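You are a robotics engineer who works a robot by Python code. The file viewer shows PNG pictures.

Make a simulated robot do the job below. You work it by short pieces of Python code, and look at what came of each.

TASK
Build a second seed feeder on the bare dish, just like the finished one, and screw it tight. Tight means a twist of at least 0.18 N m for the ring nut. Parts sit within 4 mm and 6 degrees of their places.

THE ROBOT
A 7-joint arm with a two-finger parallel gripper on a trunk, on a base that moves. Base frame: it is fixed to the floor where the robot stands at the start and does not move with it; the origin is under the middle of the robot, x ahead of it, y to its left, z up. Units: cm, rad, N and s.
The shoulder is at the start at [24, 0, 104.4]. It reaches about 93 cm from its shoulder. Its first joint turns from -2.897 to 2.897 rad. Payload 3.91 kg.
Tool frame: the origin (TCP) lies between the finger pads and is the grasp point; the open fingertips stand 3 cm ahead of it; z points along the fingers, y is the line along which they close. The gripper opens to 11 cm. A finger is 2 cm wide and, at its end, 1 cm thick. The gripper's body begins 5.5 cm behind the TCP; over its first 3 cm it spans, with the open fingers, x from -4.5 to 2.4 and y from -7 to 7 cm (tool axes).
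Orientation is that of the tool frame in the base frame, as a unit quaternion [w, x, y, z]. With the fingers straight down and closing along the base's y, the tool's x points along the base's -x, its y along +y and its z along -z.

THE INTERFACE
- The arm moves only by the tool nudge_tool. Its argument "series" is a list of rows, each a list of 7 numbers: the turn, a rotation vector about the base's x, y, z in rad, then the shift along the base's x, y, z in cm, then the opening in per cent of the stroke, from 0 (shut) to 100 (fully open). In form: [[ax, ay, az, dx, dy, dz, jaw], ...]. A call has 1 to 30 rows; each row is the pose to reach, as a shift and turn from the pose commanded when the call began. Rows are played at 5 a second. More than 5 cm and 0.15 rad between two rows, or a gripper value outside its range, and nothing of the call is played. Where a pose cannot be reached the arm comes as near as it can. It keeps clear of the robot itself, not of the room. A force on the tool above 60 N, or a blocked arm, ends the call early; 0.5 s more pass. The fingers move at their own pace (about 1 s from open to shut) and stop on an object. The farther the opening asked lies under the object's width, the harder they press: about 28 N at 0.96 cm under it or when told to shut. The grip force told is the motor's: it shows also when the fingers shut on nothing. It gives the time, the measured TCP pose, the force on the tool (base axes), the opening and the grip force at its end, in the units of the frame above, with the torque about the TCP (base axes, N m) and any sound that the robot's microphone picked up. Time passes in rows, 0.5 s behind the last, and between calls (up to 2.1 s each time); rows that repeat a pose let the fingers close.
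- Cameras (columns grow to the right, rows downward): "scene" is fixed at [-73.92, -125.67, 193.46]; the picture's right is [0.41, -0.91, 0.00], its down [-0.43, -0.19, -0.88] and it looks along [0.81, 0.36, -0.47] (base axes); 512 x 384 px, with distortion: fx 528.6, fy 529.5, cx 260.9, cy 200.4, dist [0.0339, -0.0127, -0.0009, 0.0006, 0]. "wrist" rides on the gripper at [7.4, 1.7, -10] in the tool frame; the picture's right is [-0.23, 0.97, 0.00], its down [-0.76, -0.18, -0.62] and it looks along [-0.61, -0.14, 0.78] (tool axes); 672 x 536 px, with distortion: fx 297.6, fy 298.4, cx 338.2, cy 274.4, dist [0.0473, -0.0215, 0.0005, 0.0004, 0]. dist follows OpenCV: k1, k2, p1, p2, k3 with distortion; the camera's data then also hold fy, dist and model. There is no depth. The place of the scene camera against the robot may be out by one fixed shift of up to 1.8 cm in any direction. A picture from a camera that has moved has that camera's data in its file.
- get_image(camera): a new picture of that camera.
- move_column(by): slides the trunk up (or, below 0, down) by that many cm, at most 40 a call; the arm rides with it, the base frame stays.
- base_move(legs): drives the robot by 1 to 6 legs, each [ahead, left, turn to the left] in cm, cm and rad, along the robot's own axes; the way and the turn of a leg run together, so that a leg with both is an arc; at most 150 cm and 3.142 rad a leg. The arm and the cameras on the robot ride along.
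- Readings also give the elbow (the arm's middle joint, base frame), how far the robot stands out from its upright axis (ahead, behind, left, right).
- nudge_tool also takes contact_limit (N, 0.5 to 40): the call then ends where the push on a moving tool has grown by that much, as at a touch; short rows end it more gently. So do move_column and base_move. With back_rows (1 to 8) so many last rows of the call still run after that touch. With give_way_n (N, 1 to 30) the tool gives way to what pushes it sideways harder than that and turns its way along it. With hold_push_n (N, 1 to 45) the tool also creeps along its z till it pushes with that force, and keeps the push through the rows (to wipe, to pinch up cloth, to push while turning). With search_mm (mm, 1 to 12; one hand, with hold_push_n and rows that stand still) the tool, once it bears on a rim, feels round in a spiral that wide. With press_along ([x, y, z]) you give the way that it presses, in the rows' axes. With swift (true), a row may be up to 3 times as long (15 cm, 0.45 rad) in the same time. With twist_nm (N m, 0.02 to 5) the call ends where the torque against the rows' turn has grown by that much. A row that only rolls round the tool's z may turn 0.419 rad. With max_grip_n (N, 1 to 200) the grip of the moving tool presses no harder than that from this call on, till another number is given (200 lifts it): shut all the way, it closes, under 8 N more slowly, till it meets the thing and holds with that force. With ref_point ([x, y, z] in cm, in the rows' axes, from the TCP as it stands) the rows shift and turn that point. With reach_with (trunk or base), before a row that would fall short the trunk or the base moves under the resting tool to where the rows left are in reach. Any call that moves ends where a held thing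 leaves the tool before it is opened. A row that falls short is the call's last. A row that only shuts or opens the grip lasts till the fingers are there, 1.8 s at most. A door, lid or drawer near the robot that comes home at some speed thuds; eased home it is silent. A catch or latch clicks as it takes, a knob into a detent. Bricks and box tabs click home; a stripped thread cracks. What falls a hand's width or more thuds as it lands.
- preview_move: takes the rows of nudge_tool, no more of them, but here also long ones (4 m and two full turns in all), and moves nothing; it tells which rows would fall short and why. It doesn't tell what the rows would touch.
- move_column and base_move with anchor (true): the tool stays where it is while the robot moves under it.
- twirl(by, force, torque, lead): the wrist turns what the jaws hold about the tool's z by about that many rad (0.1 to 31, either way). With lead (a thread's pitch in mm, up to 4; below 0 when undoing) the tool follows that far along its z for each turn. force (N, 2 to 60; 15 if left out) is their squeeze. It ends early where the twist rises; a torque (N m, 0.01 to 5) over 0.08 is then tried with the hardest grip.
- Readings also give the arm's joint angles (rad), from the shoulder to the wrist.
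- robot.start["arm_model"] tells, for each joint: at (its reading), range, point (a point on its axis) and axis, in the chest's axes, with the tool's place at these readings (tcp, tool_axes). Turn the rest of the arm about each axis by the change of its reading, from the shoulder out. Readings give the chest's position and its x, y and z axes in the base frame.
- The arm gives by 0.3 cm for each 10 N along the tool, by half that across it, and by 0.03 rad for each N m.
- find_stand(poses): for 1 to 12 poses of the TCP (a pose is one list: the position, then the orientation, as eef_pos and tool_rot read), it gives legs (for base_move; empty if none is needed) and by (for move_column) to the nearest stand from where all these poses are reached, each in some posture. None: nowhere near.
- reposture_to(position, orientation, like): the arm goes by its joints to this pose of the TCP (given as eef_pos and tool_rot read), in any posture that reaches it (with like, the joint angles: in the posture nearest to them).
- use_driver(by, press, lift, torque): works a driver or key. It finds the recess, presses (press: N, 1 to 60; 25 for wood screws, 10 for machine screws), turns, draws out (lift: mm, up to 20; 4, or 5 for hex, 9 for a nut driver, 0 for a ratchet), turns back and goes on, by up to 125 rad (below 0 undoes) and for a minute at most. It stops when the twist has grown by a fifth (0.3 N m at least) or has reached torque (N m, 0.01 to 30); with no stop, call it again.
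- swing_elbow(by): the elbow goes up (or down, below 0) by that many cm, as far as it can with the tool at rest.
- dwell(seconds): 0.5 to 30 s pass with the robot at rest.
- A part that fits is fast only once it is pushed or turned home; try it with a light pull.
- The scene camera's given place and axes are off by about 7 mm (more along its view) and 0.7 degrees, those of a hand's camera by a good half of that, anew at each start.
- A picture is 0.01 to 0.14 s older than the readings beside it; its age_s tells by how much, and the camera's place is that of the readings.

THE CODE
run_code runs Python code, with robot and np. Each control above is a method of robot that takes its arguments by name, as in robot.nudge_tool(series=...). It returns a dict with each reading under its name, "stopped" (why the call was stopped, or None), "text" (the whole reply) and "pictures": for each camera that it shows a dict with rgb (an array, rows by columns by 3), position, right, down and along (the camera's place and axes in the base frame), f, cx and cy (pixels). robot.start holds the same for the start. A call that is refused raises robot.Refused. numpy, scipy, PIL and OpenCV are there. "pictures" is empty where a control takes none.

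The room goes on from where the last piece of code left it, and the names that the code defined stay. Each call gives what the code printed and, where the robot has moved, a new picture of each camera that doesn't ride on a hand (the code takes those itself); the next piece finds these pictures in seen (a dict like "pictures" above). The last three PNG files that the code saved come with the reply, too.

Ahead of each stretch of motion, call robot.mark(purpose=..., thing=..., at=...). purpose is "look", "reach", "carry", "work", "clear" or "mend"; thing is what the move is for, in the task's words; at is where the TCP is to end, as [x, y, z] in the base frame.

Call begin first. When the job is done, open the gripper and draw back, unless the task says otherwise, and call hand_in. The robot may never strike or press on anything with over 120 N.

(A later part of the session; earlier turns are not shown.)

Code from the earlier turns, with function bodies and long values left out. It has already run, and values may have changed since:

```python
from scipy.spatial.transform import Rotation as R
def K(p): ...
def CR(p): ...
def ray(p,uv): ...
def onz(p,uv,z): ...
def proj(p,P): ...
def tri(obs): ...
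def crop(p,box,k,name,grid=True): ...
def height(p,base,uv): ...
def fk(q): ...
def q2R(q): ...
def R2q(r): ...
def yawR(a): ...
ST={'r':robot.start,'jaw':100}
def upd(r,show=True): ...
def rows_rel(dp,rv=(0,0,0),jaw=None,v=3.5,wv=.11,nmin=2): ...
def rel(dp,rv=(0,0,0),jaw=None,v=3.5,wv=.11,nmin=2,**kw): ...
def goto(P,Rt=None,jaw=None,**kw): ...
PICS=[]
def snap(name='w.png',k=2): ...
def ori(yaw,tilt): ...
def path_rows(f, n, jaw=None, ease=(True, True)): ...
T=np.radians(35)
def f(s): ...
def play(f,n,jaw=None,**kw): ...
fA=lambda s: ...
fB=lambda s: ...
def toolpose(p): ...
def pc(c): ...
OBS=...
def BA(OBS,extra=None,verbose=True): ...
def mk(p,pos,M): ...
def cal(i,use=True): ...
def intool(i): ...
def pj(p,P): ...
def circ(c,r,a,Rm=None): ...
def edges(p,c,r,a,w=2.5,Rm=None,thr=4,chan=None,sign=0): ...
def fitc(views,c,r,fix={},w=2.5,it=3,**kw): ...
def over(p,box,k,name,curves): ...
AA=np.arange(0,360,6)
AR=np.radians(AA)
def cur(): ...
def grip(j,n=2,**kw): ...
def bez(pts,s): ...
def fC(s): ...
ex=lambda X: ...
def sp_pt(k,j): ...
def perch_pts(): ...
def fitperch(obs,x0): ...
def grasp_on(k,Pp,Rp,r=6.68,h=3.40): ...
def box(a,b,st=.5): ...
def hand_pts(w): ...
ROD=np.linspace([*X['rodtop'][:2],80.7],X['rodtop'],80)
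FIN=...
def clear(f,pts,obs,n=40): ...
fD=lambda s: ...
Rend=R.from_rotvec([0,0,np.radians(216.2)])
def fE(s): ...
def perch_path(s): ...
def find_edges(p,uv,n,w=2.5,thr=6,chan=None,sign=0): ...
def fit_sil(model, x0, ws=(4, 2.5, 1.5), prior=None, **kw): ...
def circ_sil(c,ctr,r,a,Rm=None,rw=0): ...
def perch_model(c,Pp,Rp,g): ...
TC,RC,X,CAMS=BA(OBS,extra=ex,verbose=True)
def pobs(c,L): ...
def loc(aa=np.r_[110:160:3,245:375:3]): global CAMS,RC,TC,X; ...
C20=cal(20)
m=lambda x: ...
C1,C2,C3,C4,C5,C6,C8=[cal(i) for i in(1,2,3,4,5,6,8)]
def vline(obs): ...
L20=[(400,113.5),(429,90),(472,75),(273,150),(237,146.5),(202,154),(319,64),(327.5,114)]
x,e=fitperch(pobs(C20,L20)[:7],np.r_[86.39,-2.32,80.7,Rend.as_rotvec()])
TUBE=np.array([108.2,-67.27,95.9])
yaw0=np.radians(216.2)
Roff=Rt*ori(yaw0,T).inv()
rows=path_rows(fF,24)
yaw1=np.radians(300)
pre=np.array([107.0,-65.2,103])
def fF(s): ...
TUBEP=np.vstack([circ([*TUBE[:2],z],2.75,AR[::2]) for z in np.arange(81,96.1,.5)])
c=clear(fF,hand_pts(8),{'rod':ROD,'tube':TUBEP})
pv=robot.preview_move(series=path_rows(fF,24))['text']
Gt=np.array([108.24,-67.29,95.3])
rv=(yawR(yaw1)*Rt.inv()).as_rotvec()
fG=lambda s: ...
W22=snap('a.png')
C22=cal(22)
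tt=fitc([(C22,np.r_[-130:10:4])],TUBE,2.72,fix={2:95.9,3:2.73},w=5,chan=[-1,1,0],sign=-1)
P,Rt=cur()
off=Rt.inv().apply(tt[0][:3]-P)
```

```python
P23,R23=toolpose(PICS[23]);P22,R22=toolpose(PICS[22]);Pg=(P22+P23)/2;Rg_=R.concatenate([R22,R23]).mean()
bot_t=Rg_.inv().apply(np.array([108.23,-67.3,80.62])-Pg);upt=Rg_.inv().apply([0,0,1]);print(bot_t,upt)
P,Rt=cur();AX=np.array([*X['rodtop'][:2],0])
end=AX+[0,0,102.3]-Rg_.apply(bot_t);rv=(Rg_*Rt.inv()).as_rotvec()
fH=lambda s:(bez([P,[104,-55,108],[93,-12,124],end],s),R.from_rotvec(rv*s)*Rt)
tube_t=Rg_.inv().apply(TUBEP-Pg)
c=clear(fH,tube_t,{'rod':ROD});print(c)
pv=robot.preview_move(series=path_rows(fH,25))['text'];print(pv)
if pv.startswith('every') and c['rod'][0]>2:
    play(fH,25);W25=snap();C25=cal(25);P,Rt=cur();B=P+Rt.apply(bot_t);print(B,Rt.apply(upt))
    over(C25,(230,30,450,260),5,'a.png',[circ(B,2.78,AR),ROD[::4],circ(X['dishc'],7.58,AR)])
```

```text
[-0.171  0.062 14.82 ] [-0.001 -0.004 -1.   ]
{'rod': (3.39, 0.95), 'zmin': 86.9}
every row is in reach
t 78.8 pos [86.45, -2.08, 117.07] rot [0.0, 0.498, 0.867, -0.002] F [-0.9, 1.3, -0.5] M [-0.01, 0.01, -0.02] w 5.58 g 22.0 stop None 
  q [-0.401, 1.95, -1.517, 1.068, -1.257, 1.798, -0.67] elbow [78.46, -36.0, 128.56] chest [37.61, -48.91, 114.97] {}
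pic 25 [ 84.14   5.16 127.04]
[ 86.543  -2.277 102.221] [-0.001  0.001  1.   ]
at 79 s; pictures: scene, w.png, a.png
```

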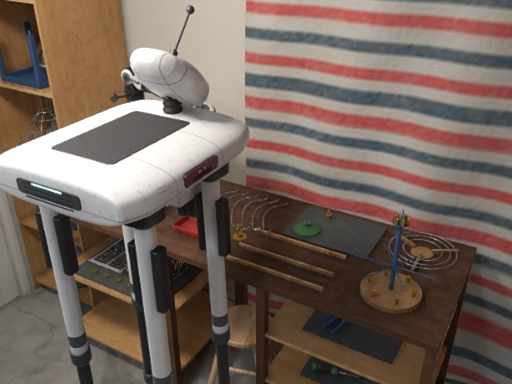

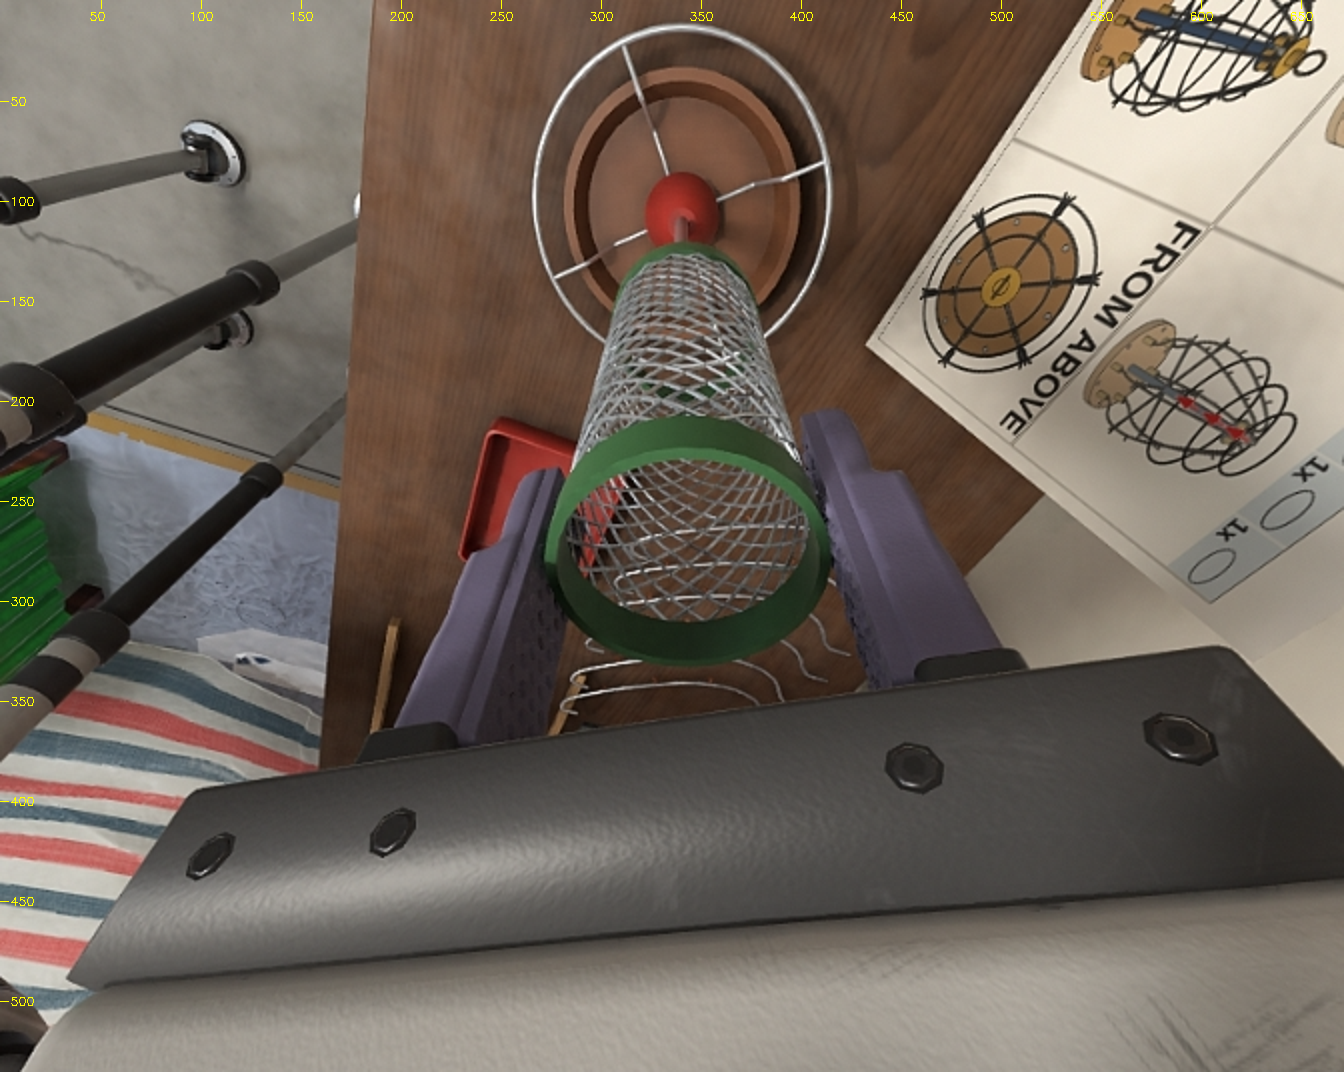

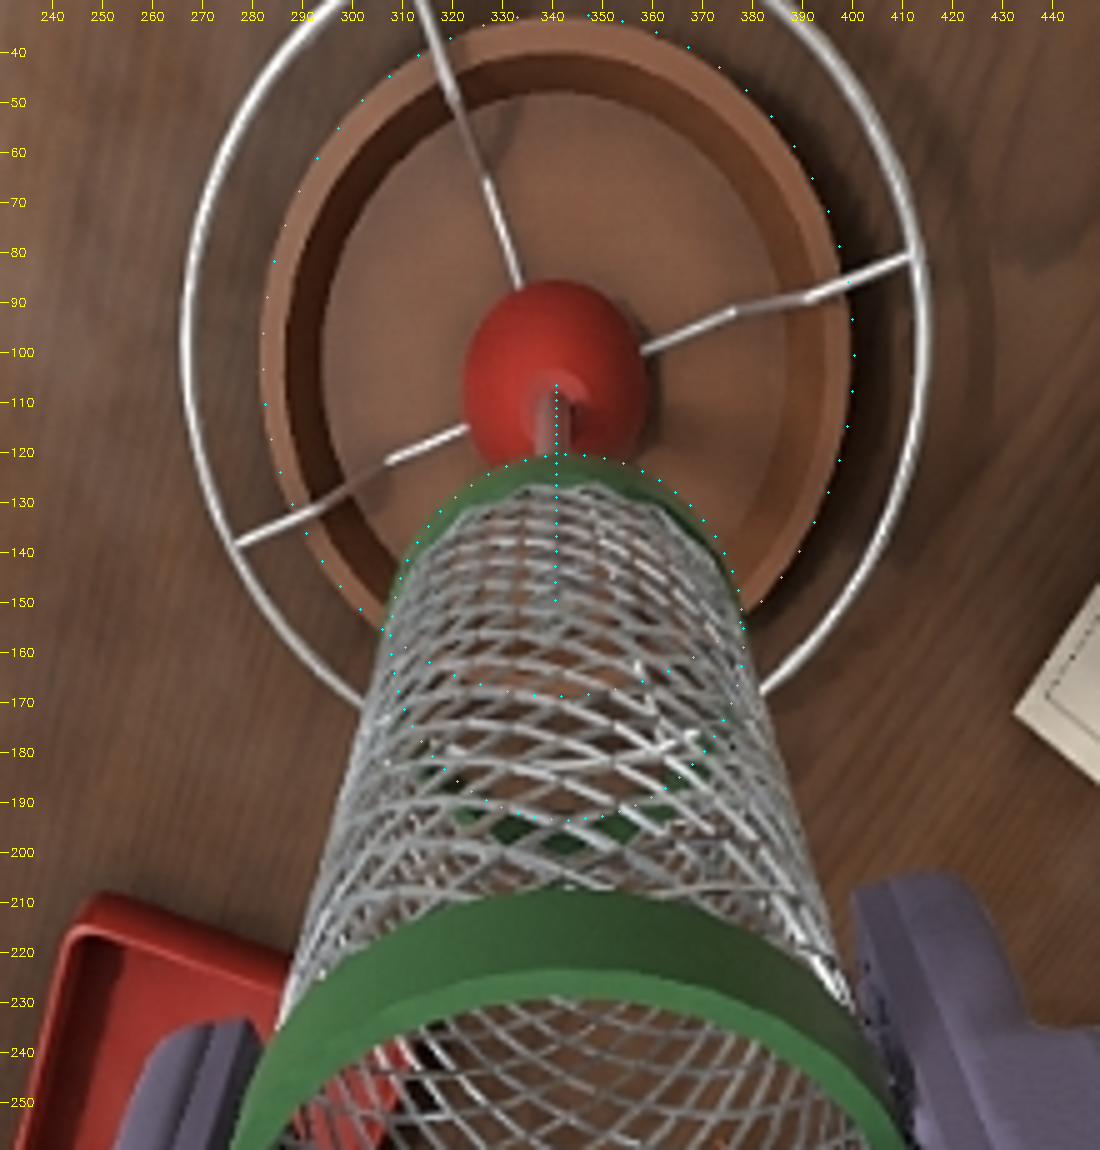

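```python
o=fitc([(C25,np.r_[-15:255:4])],X['dishc'],7.58,fix={2:82.58},w=3);print(o)
rel([*(o[0][:2]-B[:2]),83.6-B[2]],v=2.2)
W26=snap();C26=cal(26);P,Rt=cur();B=P+Rt.apply(bot_t);print(B,Rt.apply(upt))
o=fitc([(C26,np.r_[-10:250:4])],X['dishc'],7.58,fix={2:82.58},w=4);print(o)
tb=fitc([(C26,np.r_[50:190:4])],B,2.79,fix={2:B[2],3:2.79},w=3,chan=[-1,1,0],sign=-1);print(tb)
over(C26,(220,10,470,260),4,'a.png',[circ(B,2.78,AR),ROD[::4],circ(X['dishc'],7.58,AR)])
```

```text
(array([86.344, -2.415, 82.58 ,  7.586]), 0.09, [68])
t 81.7 pos [86.1, -2.2, 98.63] rot [0.0, 0.498, 0.867, -0.002] F [0.7, -0.2, -1.3] M [0.0, 0.01, 0.0] w 5.58 g 21.3 stop None 
  q [-0.321, 1.723, -1.656, 1.311, -1.401, 1.531, -0.562] elbow [81.21, -38.02, 120.12] chest [37.61, -48.92, 114.97] {}
pic 26 [ 83.84   4.91 108.62]
[86.212 -2.45  83.829] [-0.001  0.001  1.   ]
(array([86.38 , -2.453, 82.58 ,  7.569]), 0.09, [63])
(array([86.148, -2.503, 83.829,  2.79 ]), 0.19, [34])
at 82 s; pictures: scene, w.png, a.png
```

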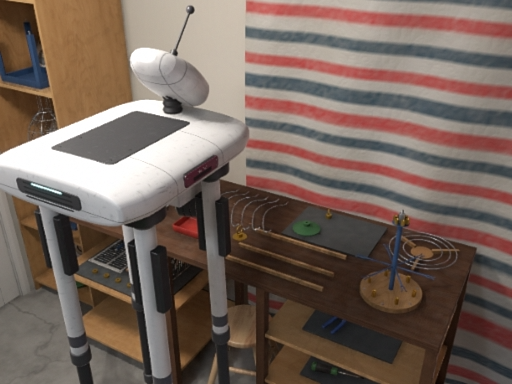

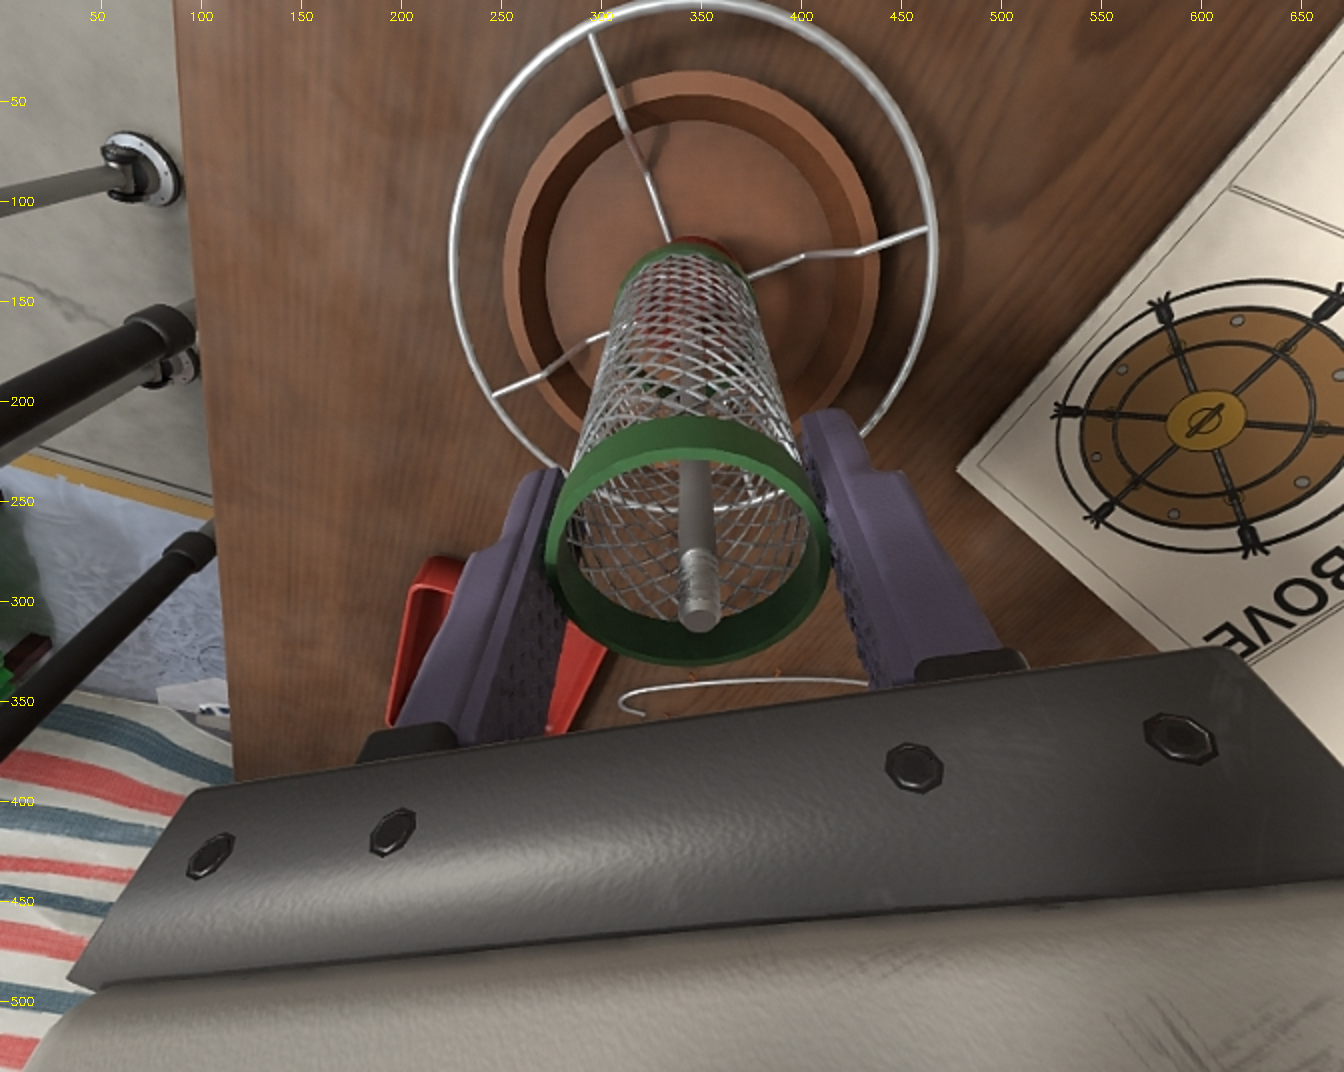

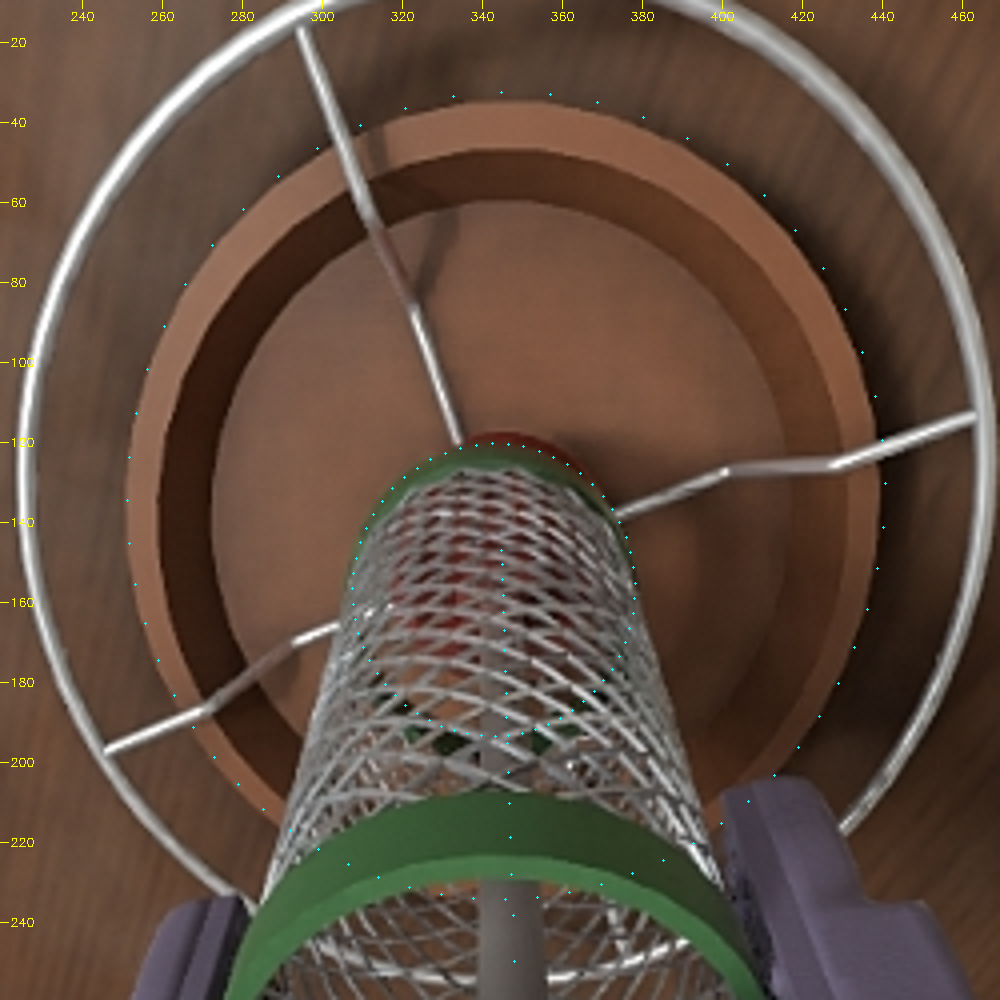

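```python
zs=[.3,.7,1.1,1.5,1.85,2.1,2.3,2.45,2.6,2.75,2.9,3.05]
rows=[[0,0,0,.2*min(1,z/1.),.03*min(1,z/1.),-z,0] for z in zs]
upd(robot.nudge_tool(series=rows,contact_limit=5))
W27=snap();C27=cal(27);P,Rt=cur();B=P+Rt.apply(bot_t);print(B,Rt.apply(upt))
o=fitc([(C27,np.r_[-10:250:4])],X['dishc'],7.58,fix={2:82.58},w=4);print(o)
tb=fitc([(C27,np.r_[50:190:4])],B,2.79,fix={2:B[2],3:2.79},w=3,chan=[-1,1,0],sign=-1);print(tb)
# finished feeder's tube foot for comparison
C10,C15,C16,C18=[cal(i) for i in(10,15,16,18)]
fb=fitc([(c,np.r_[210:320:5]) for c in(C10,C16,C18)]+[(C1,np.r_[150:280:5]),(C2,np.r_[160:290:5]),(cal(0),np.r_[120:240:5]),(cal(13),np.r_[200:300:5])],[84.6,25.4,81.4],2.79,w=3,chan=[-1,1,0],sign=-1,fix={3:2.79});print('finished foot',fb)
```

```text
t 84.7 pos [86.34, -2.28, 95.94] rot [0.0, 0.498, 0.867, -0.002] F [-0.8, -1.1, 0.8] M [-0.02, -0.03, -0.02] w 5.58 g 22.3 stop stopped in row 12: the force on the tool changed by as much as was asked; the commanded pose now lies on the row's line, as far along as the tool got 
  q [-0.323, 1.684, -1.684, 1.307, -1.429, 1.494, -0.565] elbow [81.45, -37.85, 118.68] chest [37.6, -48.93, 114.96] {}
pic 27 [ 84.14   4.99 105.85]
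[86.473 -2.441 81.037] [-0.001  0.     1.   ]
(array([86.347, -2.467, 82.58 ,  7.585]), 0.09, [63])
(array([86.416, -2.498, 81.037,  2.79 ]), 0.24, [26])
finished foot (array([84.553, 25.338, 81.268,  2.79 ]), 0.14, [18, 19, 15, 26, 26, 24, 13])
at 85 s; pictures: scene, w.png
```

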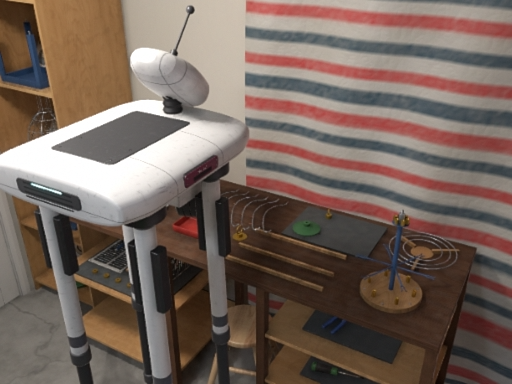

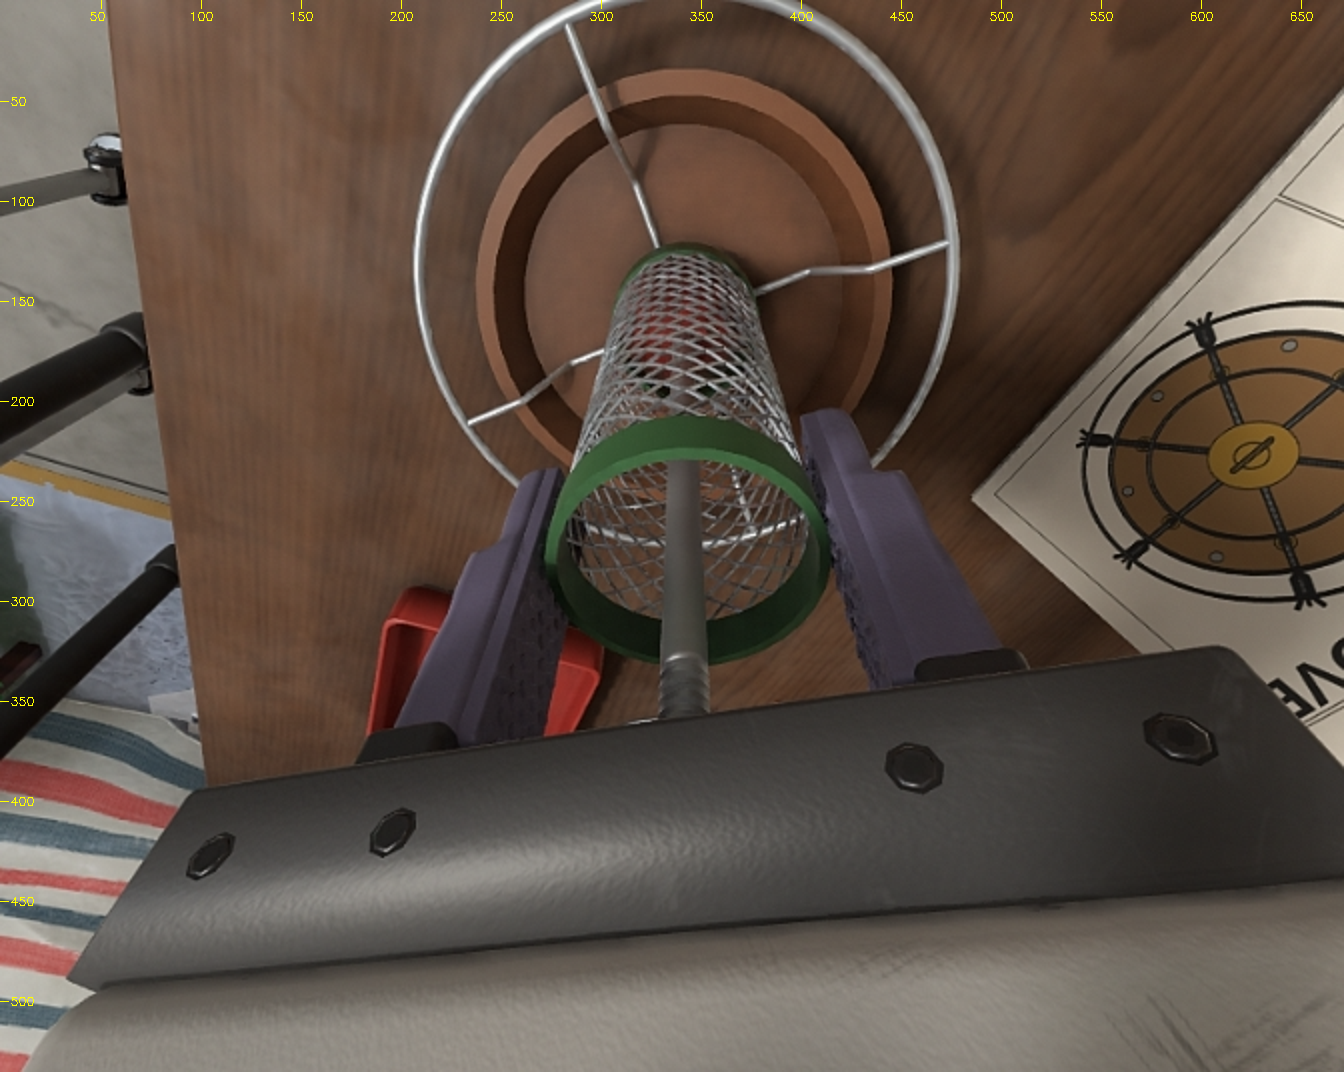

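```python
robot.mark(purpose='clear',thing='mesh tube',at=[86.4,-2.3,105.5])
rows=[[0,0,0,0,0,0,66]]+[[0,0,0,0,0,9.6*k,66] for k in(.06,.2,.42,.68,.9,1)]
ST['jaw']=66;upd(robot.nudge_tool(series=rows))
W28=snap();C28=cal(28)
o=fitc([(C28,np.r_[-20:260:4])],X['dishc'],7.58,fix={2:82.58},w=4);print(o)
tt=fitc([(C28,np.r_[-140:-80:4,-40:20:4])],[*o[0][:2],96.4],2.79,fix={3:2.79},w=4,chan=[-1,1,0],sign=-1);print(tt)
uv=pj(C28,X['rodtop'])[0];print(uv);x,y=uv.round().astype(int);over(C28,(x-25,y-25,x+25,y+20),20,'b.png',[circ(X['rodtop'],.28,AR)])
crop(W22,(100,45,290,230),6,'a.png')
```

```text
t 87.0 pos [86.21, -2.21, 105.5] rot [-0.001, 0.498, 0.867, -0.002] F [0.1, -0.3, 0.3] M [0.0, -0.01, -0.01] w 7.27 g 0.1 stop None 
  q [-0.332, 1.808, -1.593, 1.26, -1.337, 1.623, -0.59] elbow [80.99, -38.09, 123.58] chest [37.61, -48.93, 114.97] {}
pic 28 [ 83.99   4.95 115.54]
(array([86.284, -2.417, 82.58 ,  7.59 ]), 0.1, [68])
(array([86.356, -2.328, 96.386,  2.79 ]), 0.09, [30])
[344.856 216.939]
at 87 s; pictures: scene, w.png, b.png, a.png
```

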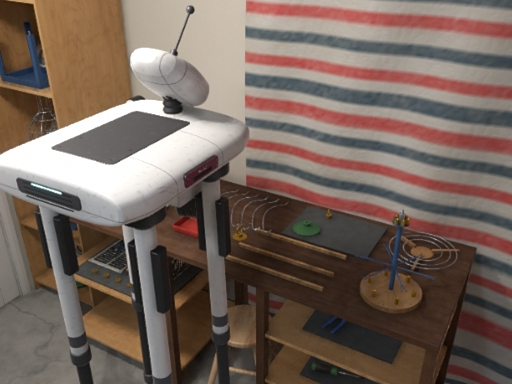

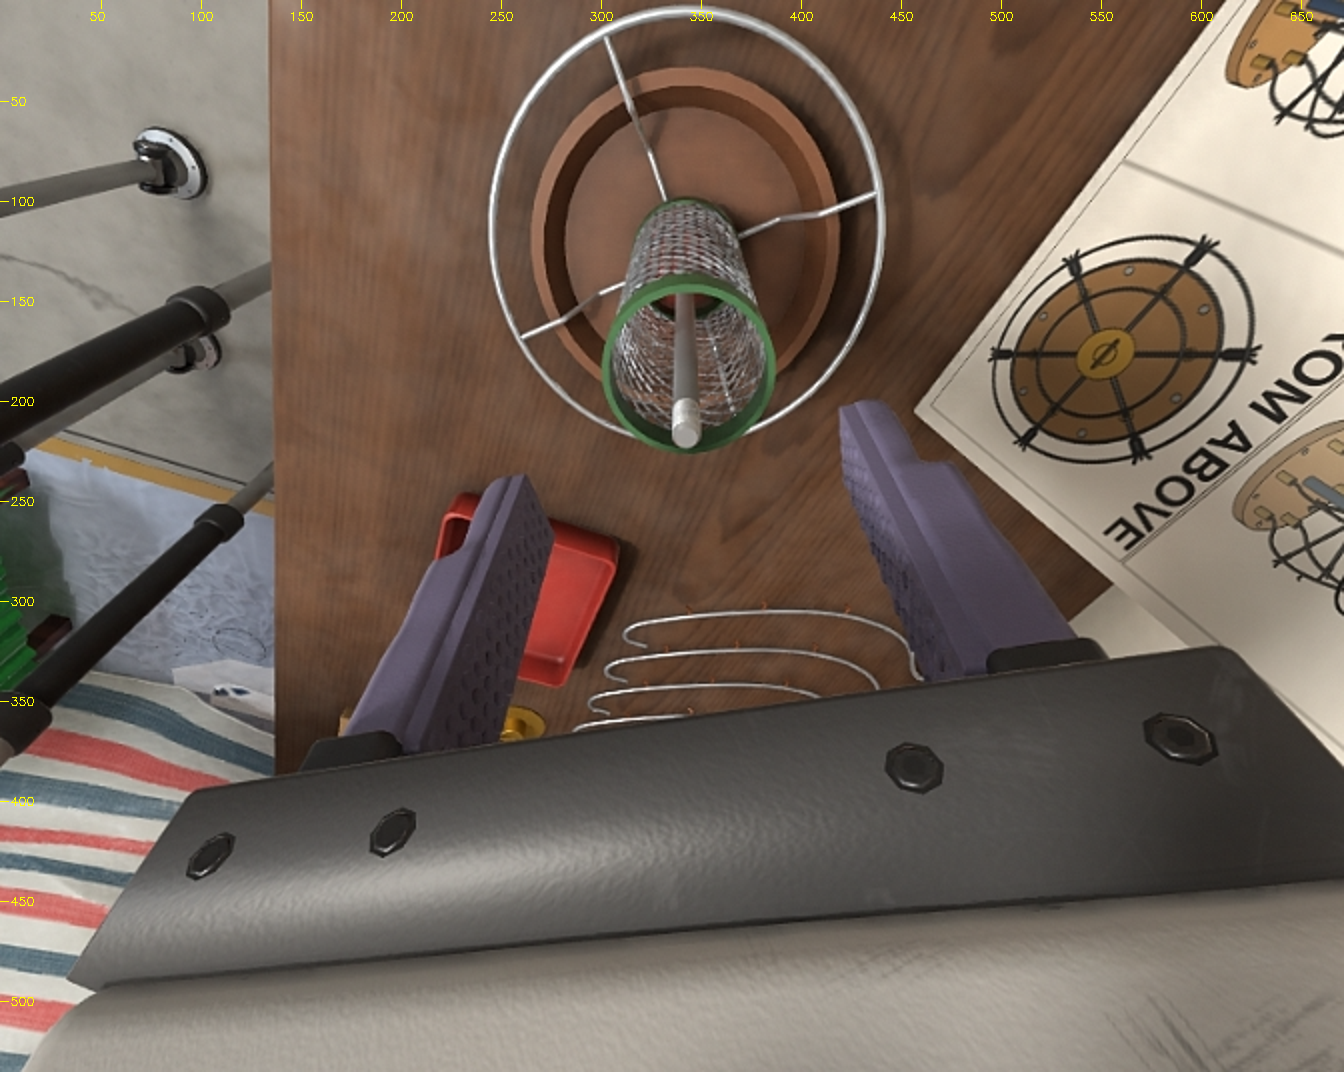

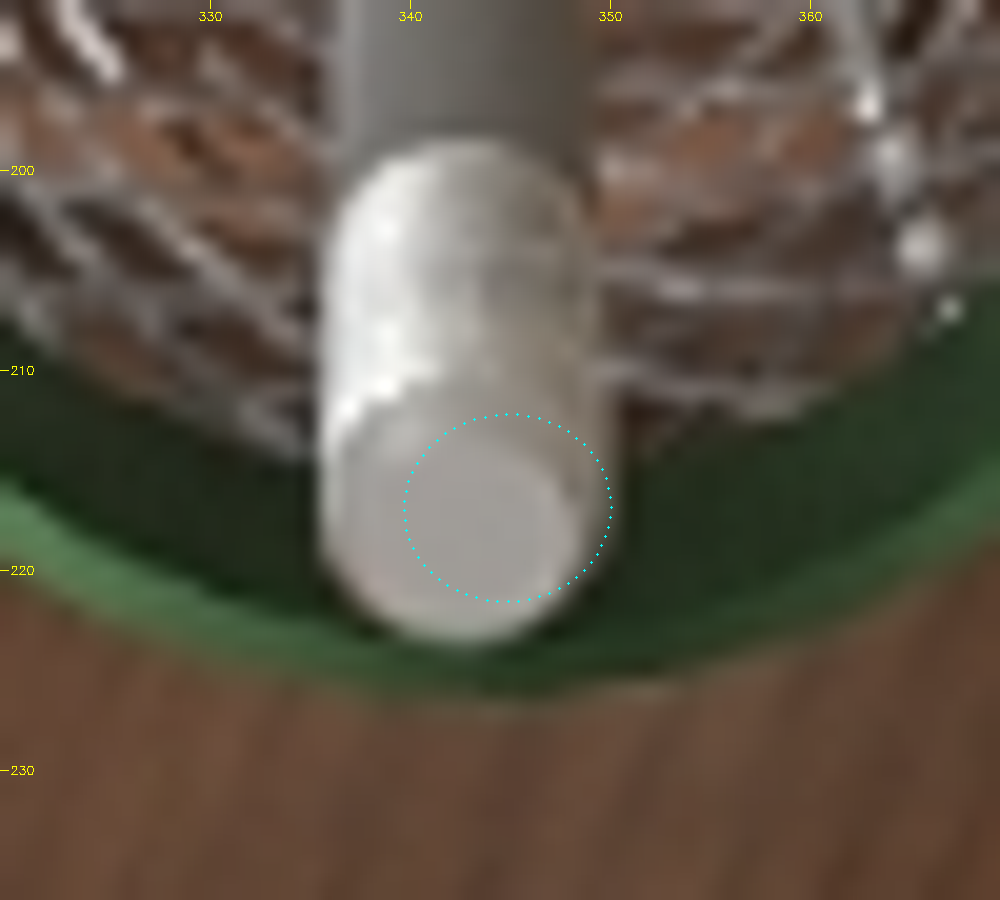

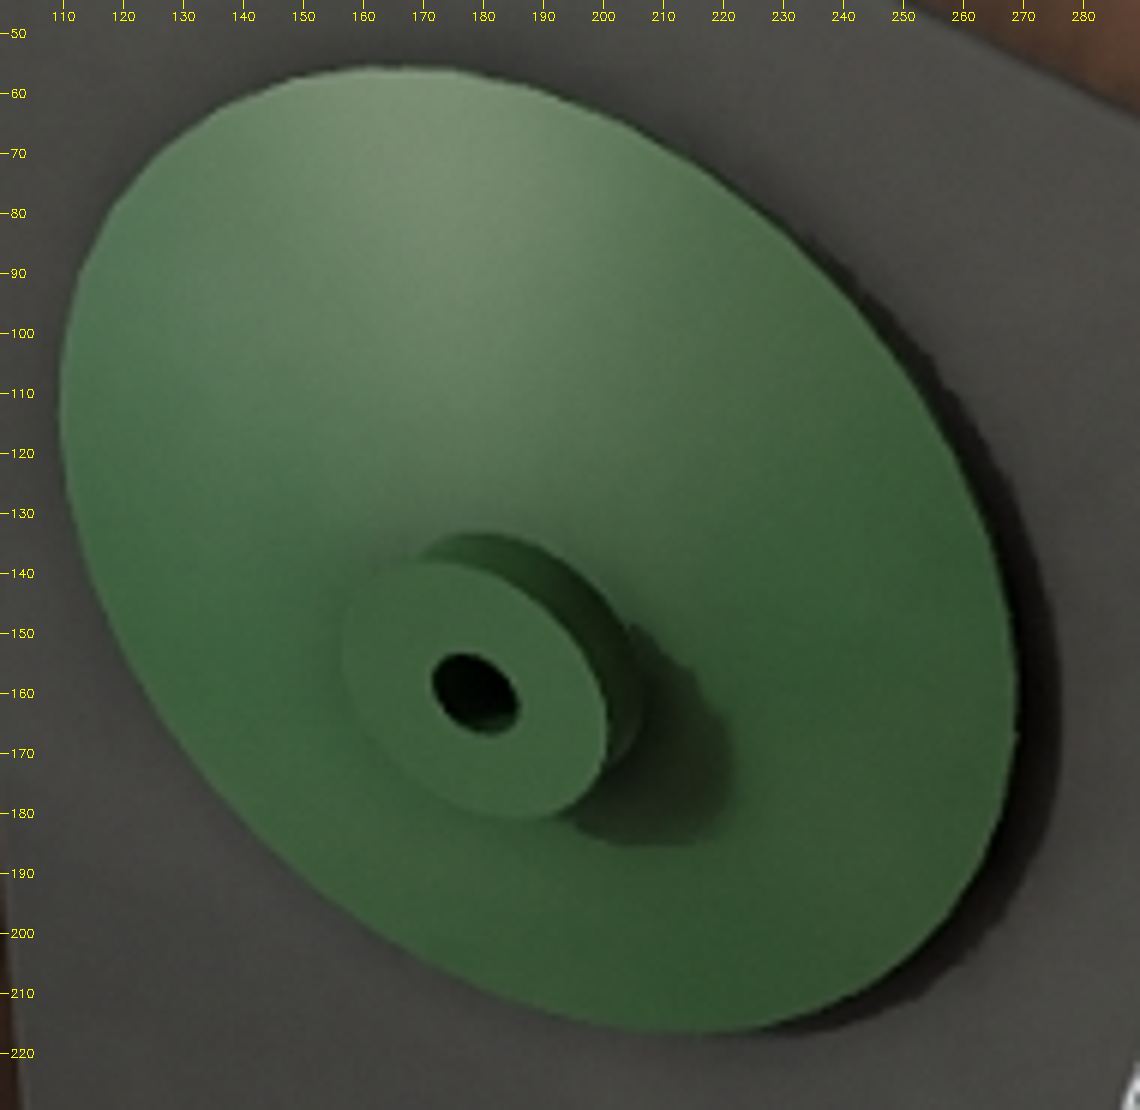

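```python
for i in (21,22,24):
    c=cal(i);o=fitc([(c,AA)],X['roofhole'],.43,fix={2:X['roofhole'][2]},w=3);OBS['roofhole'][i]=tuple(pj(c,o[0][:3])[0]);print(i,o)
OBS['matc'][21]=(165.3,24.8);OBS['matc2'][21]=(154.8,311);OBS['matc2'][22]=(111.7,337.5)
OBS['dishc2']={}
for i,aa in [(25,np.r_[-15:255:4]),(26,np.r_[-10:250:4]),(27,np.r_[-10:250:4]),(28,np.r_[-20:260:4]),(20,np.r_[-100:30:4,50:190:4])]:
    c=cal(i);o=fitc([(c,aa)],[86.33,-2.43,82.58],7.58,fix={2:82.58},w=4);OBS['dishc2'][i]=tuple(pj(c,o[0][:3])[0]);print(i,o)
OBS['rodtop2']={28:(342.7,218.3),26:(349.8,307.8)}
OBS['cardc']={1:(306.5,293.2),2:(336.3,274),3:(603.5,98),9:(382.8,109.5),10:(428.8,91.5),18:(474.3,50.5),25:(432.3,172),26:(477.7,234),27:(485.3,249),28:(456.7,205)}
ex=lambda X:np.r_[(X['dishc']-X['rodtop'])[:2]/.02,(X['dishc2']-X['rodtop2'])[:2]/.02,(X['rodtop2'][2]-X['rodtop'][2])/.01,(X['dishc2'][2]-X['dishc'][2])/.01]
TC,RC,X,CAMS=BA(OBS,extra=ex,verbose=False);print(TC,{k:X[k] for k in('rodtop','rodtop2','roofhole','cardc')})
print('knob base',fitc([(cal(i),np.r_[-10:70:4]) for i in(21,22,24)],X['roofhole']-[0,0,1.1],1.4,fix={0:X['roofhole'][0],1:X['roofhole'][1],3:1.4},w=2,thr=2))
P,Rt=cur();RH=X['roofhole'].copy();pre=RH+[0,0,8];rv=(yawR(yaw1)*Rt.inv()).as_rotvec()
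fI=lambda s:(bez([P,[92,-22,109],RH+[0,8,22],pre],s),R.from_rotvec(rv*s)*Rt)
robot.mark(purpose='reach',thing='roof',at=(RH+[0,0,2]).round(1).tolist())
play(fI,22,jaw=42);W29=snap();C29=cal(29)
print(fitc([(C29,AA)],RH,.43,fix={2:RH[2]},w=3),cur()[0])
```

```text
21 (array([ 97.446, -69.563,  84.221,   0.436]), 0.01, [60])
22 (array([ 97.361, -69.526,  84.221,   0.442]), 0.09, [60])
24 (array([ 97.406, -69.579,  84.221,   0.437]), 0.02, [60])
25 (array([86.344, -2.414, 82.58 ,  7.585]), 0.09, [68])
26 (array([86.38 , -2.453, 82.58 ,  7.569]), 0.09, [63])
27 (array([86.347, -2.468, 82.58 ,  7.585]), 0.1, [63])
28 (array([86.284, -2.417, 82.58 ,  7.59 ]), 0.1, [68])
20 (array([86.287, -2.395, 82.58 ,  7.553]), 0.1, [66])
[ 7.43   1.621 -9.362] {'rodtop': array([ 86.385,  -2.311, 100.295]), 'rodtop2': array([ 86.324,  -2.397, 100.294]), 'roofhole': array([ 97.354, -69.52 ,  84.222]), 'cardc': array([102.458,  -6.717,  80.484])}
knob base (array([ 97.354, -69.52 ,  83.042,   1.4  ]), 0.1, [17, 18, 18])
t 91.9 pos [97.43, -69.43, 92.06] rot [0.001, 0.499, 0.866, -0.001] F [0.5, -0.2, -0.3] M [-0.02, -0.02, -0.02] w 4.77 g 0.2 stop None 
  q [1.122, 1.583, -1.642, 1.667, -1.569, 1.501, -1.637] elbow [63.51, -82.18, 115.29] chest [37.6, -48.93, 114.97] {}
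pic 29 [ 95.34 -62.25 102.08]
(array([ 97.405, -69.461,  84.222,   0.443]), 0.01, [60]) [ 97.459 -69.513  92.076]
at 92 s; pictures: scene, w.png
```

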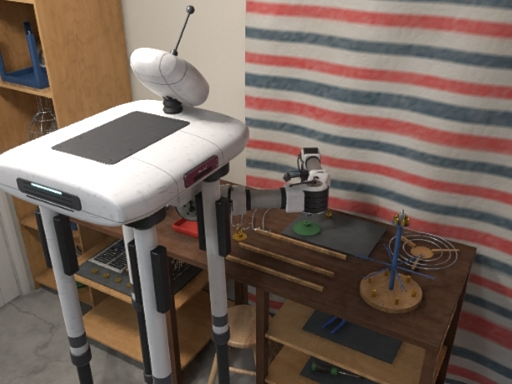

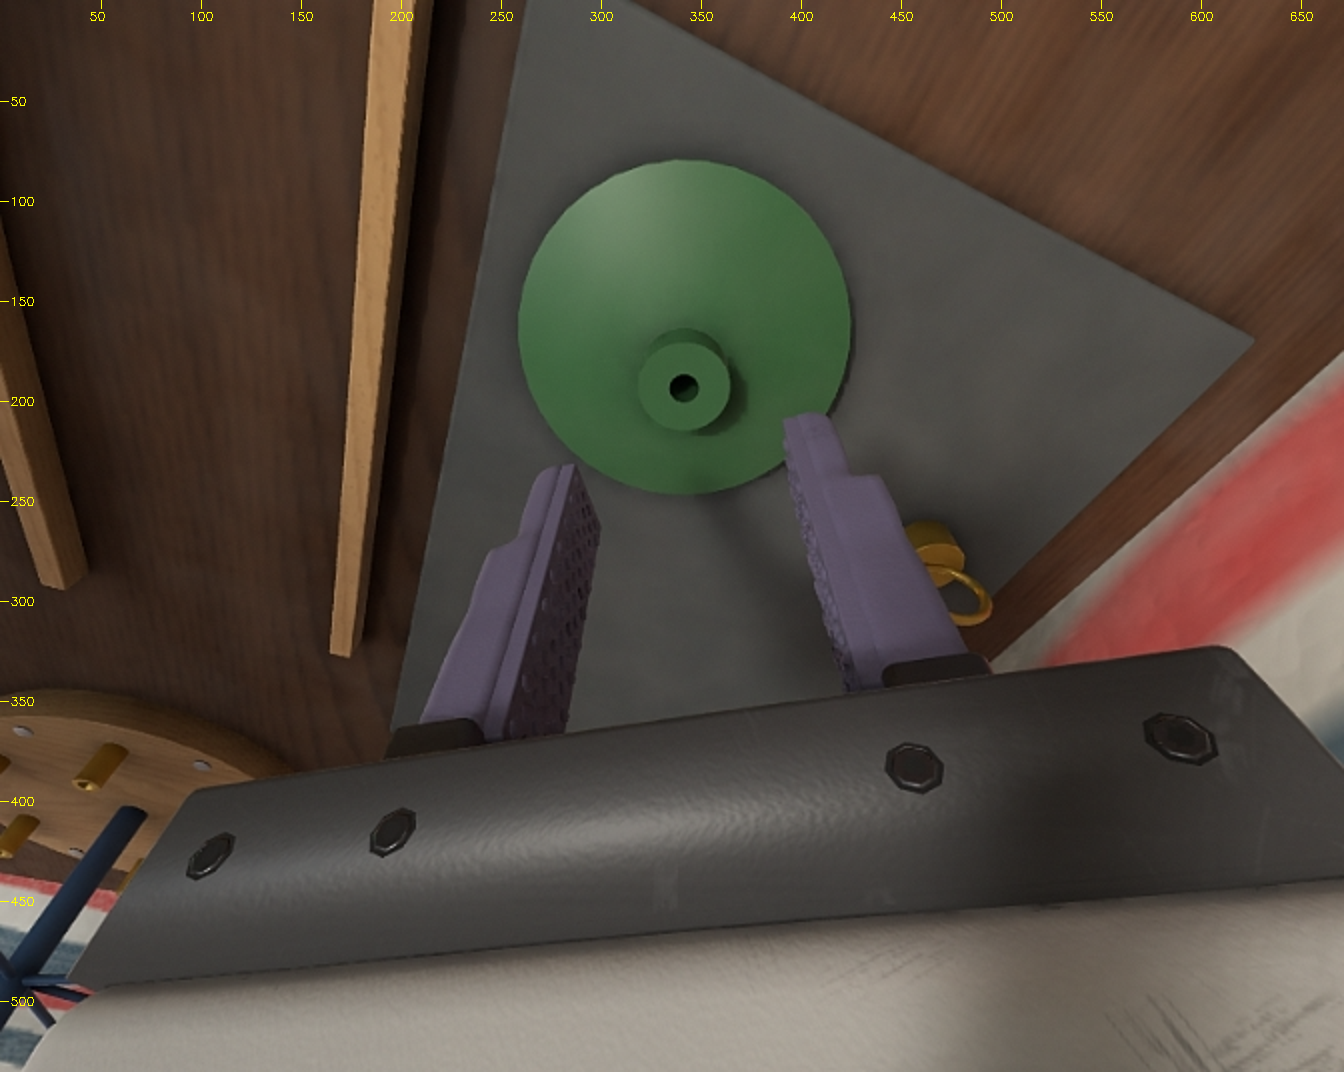

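```python
rel([-.05,.05,-5.97],jaw=38,v=1.4)
W30=snap('a.png');C30=cal(30);P,Rt=cur()
o=fitc([(C30,AA)],RH,.44,fix={2:RH[2]},w=4);rr=fitc([(C30,np.r_[50:190:4,280:320:4])],[*RH[:2],81.5],5.5,w=4,chan=[-1,1,0],sign=-1,fix={2:81.45});off=Rt.inv().apply(o[0][:3]-P);print(o,rr,P,off)
if abs(off[0])<.3 and abs(off[1])<.25 and 85.98<P[2]<86.3:
    grip(0,max_grip_n=200)
    W31=snap('b.png')
    robot.mark(purpose='carry',thing='roof',at=[86.3,-2.4,100.8])
    rel([0,0,5],v=2)
    W32=snap('c.png')
```

```text
t 93.6 pos [97.5, -69.45, 86.27] rot [0.002, 0.499, 0.866, 0.0] F [0.2, -0.5, 0.7] M [0.03, 0.01, 0.0] w 4.17 g 0.0 stop None 
  q [1.112, 1.517, -1.714, 1.648, -1.641, 1.433, -1.639] elbow [63.81, -81.87, 112.05] chest [37.66, -48.84, 114.39] {}
pic 30 [ 95.2  -62.35  96.18]
(array([ 97.388, -69.534,  84.222,   0.446]), 0.08, [60]) (array([ 97.433, -69.67 ,  81.45 ,   5.588]), 0.21, [45]) [ 97.481 -69.491  86.238] [ 0.017 -0.102  2.016]
t 94.6 pos [97.49, -69.4, 86.28] rot [0.001, 0.499, 0.866, 0.0] F [-1.0, 0.7, -0.5] M [0.01, 0.02, 0.01] w 2.68 g 28.1 stop None 
  q [1.112, 1.517, -1.714, 1.648, -1.639, 1.433, -1.637] elbow [63.81, -81.87, 112.05] chest [37.66, -48.84, 114.39] {}
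pic 31 [ 95.19 -62.31  96.18]
t 95.9 pos [97.37, -69.5, 91.26] rot [0.002, 0.499, 0.866, 0.0] F [1.1, -0.4, -1.4] M [0.0, -0.01, -0.01] w 2.68 g 28.2 stop None 
  q [1.122, 1.583, -1.648, 1.667, -1.567, 1.492, -1.637] elbow [63.48, -82.09, 114.4] chest [37.66, -48.84, 114.39] {}
pic 32 [ 95.1  -62.32 101.37]
at 96 s; pictures: scene, a.png, b.png, c.png
```

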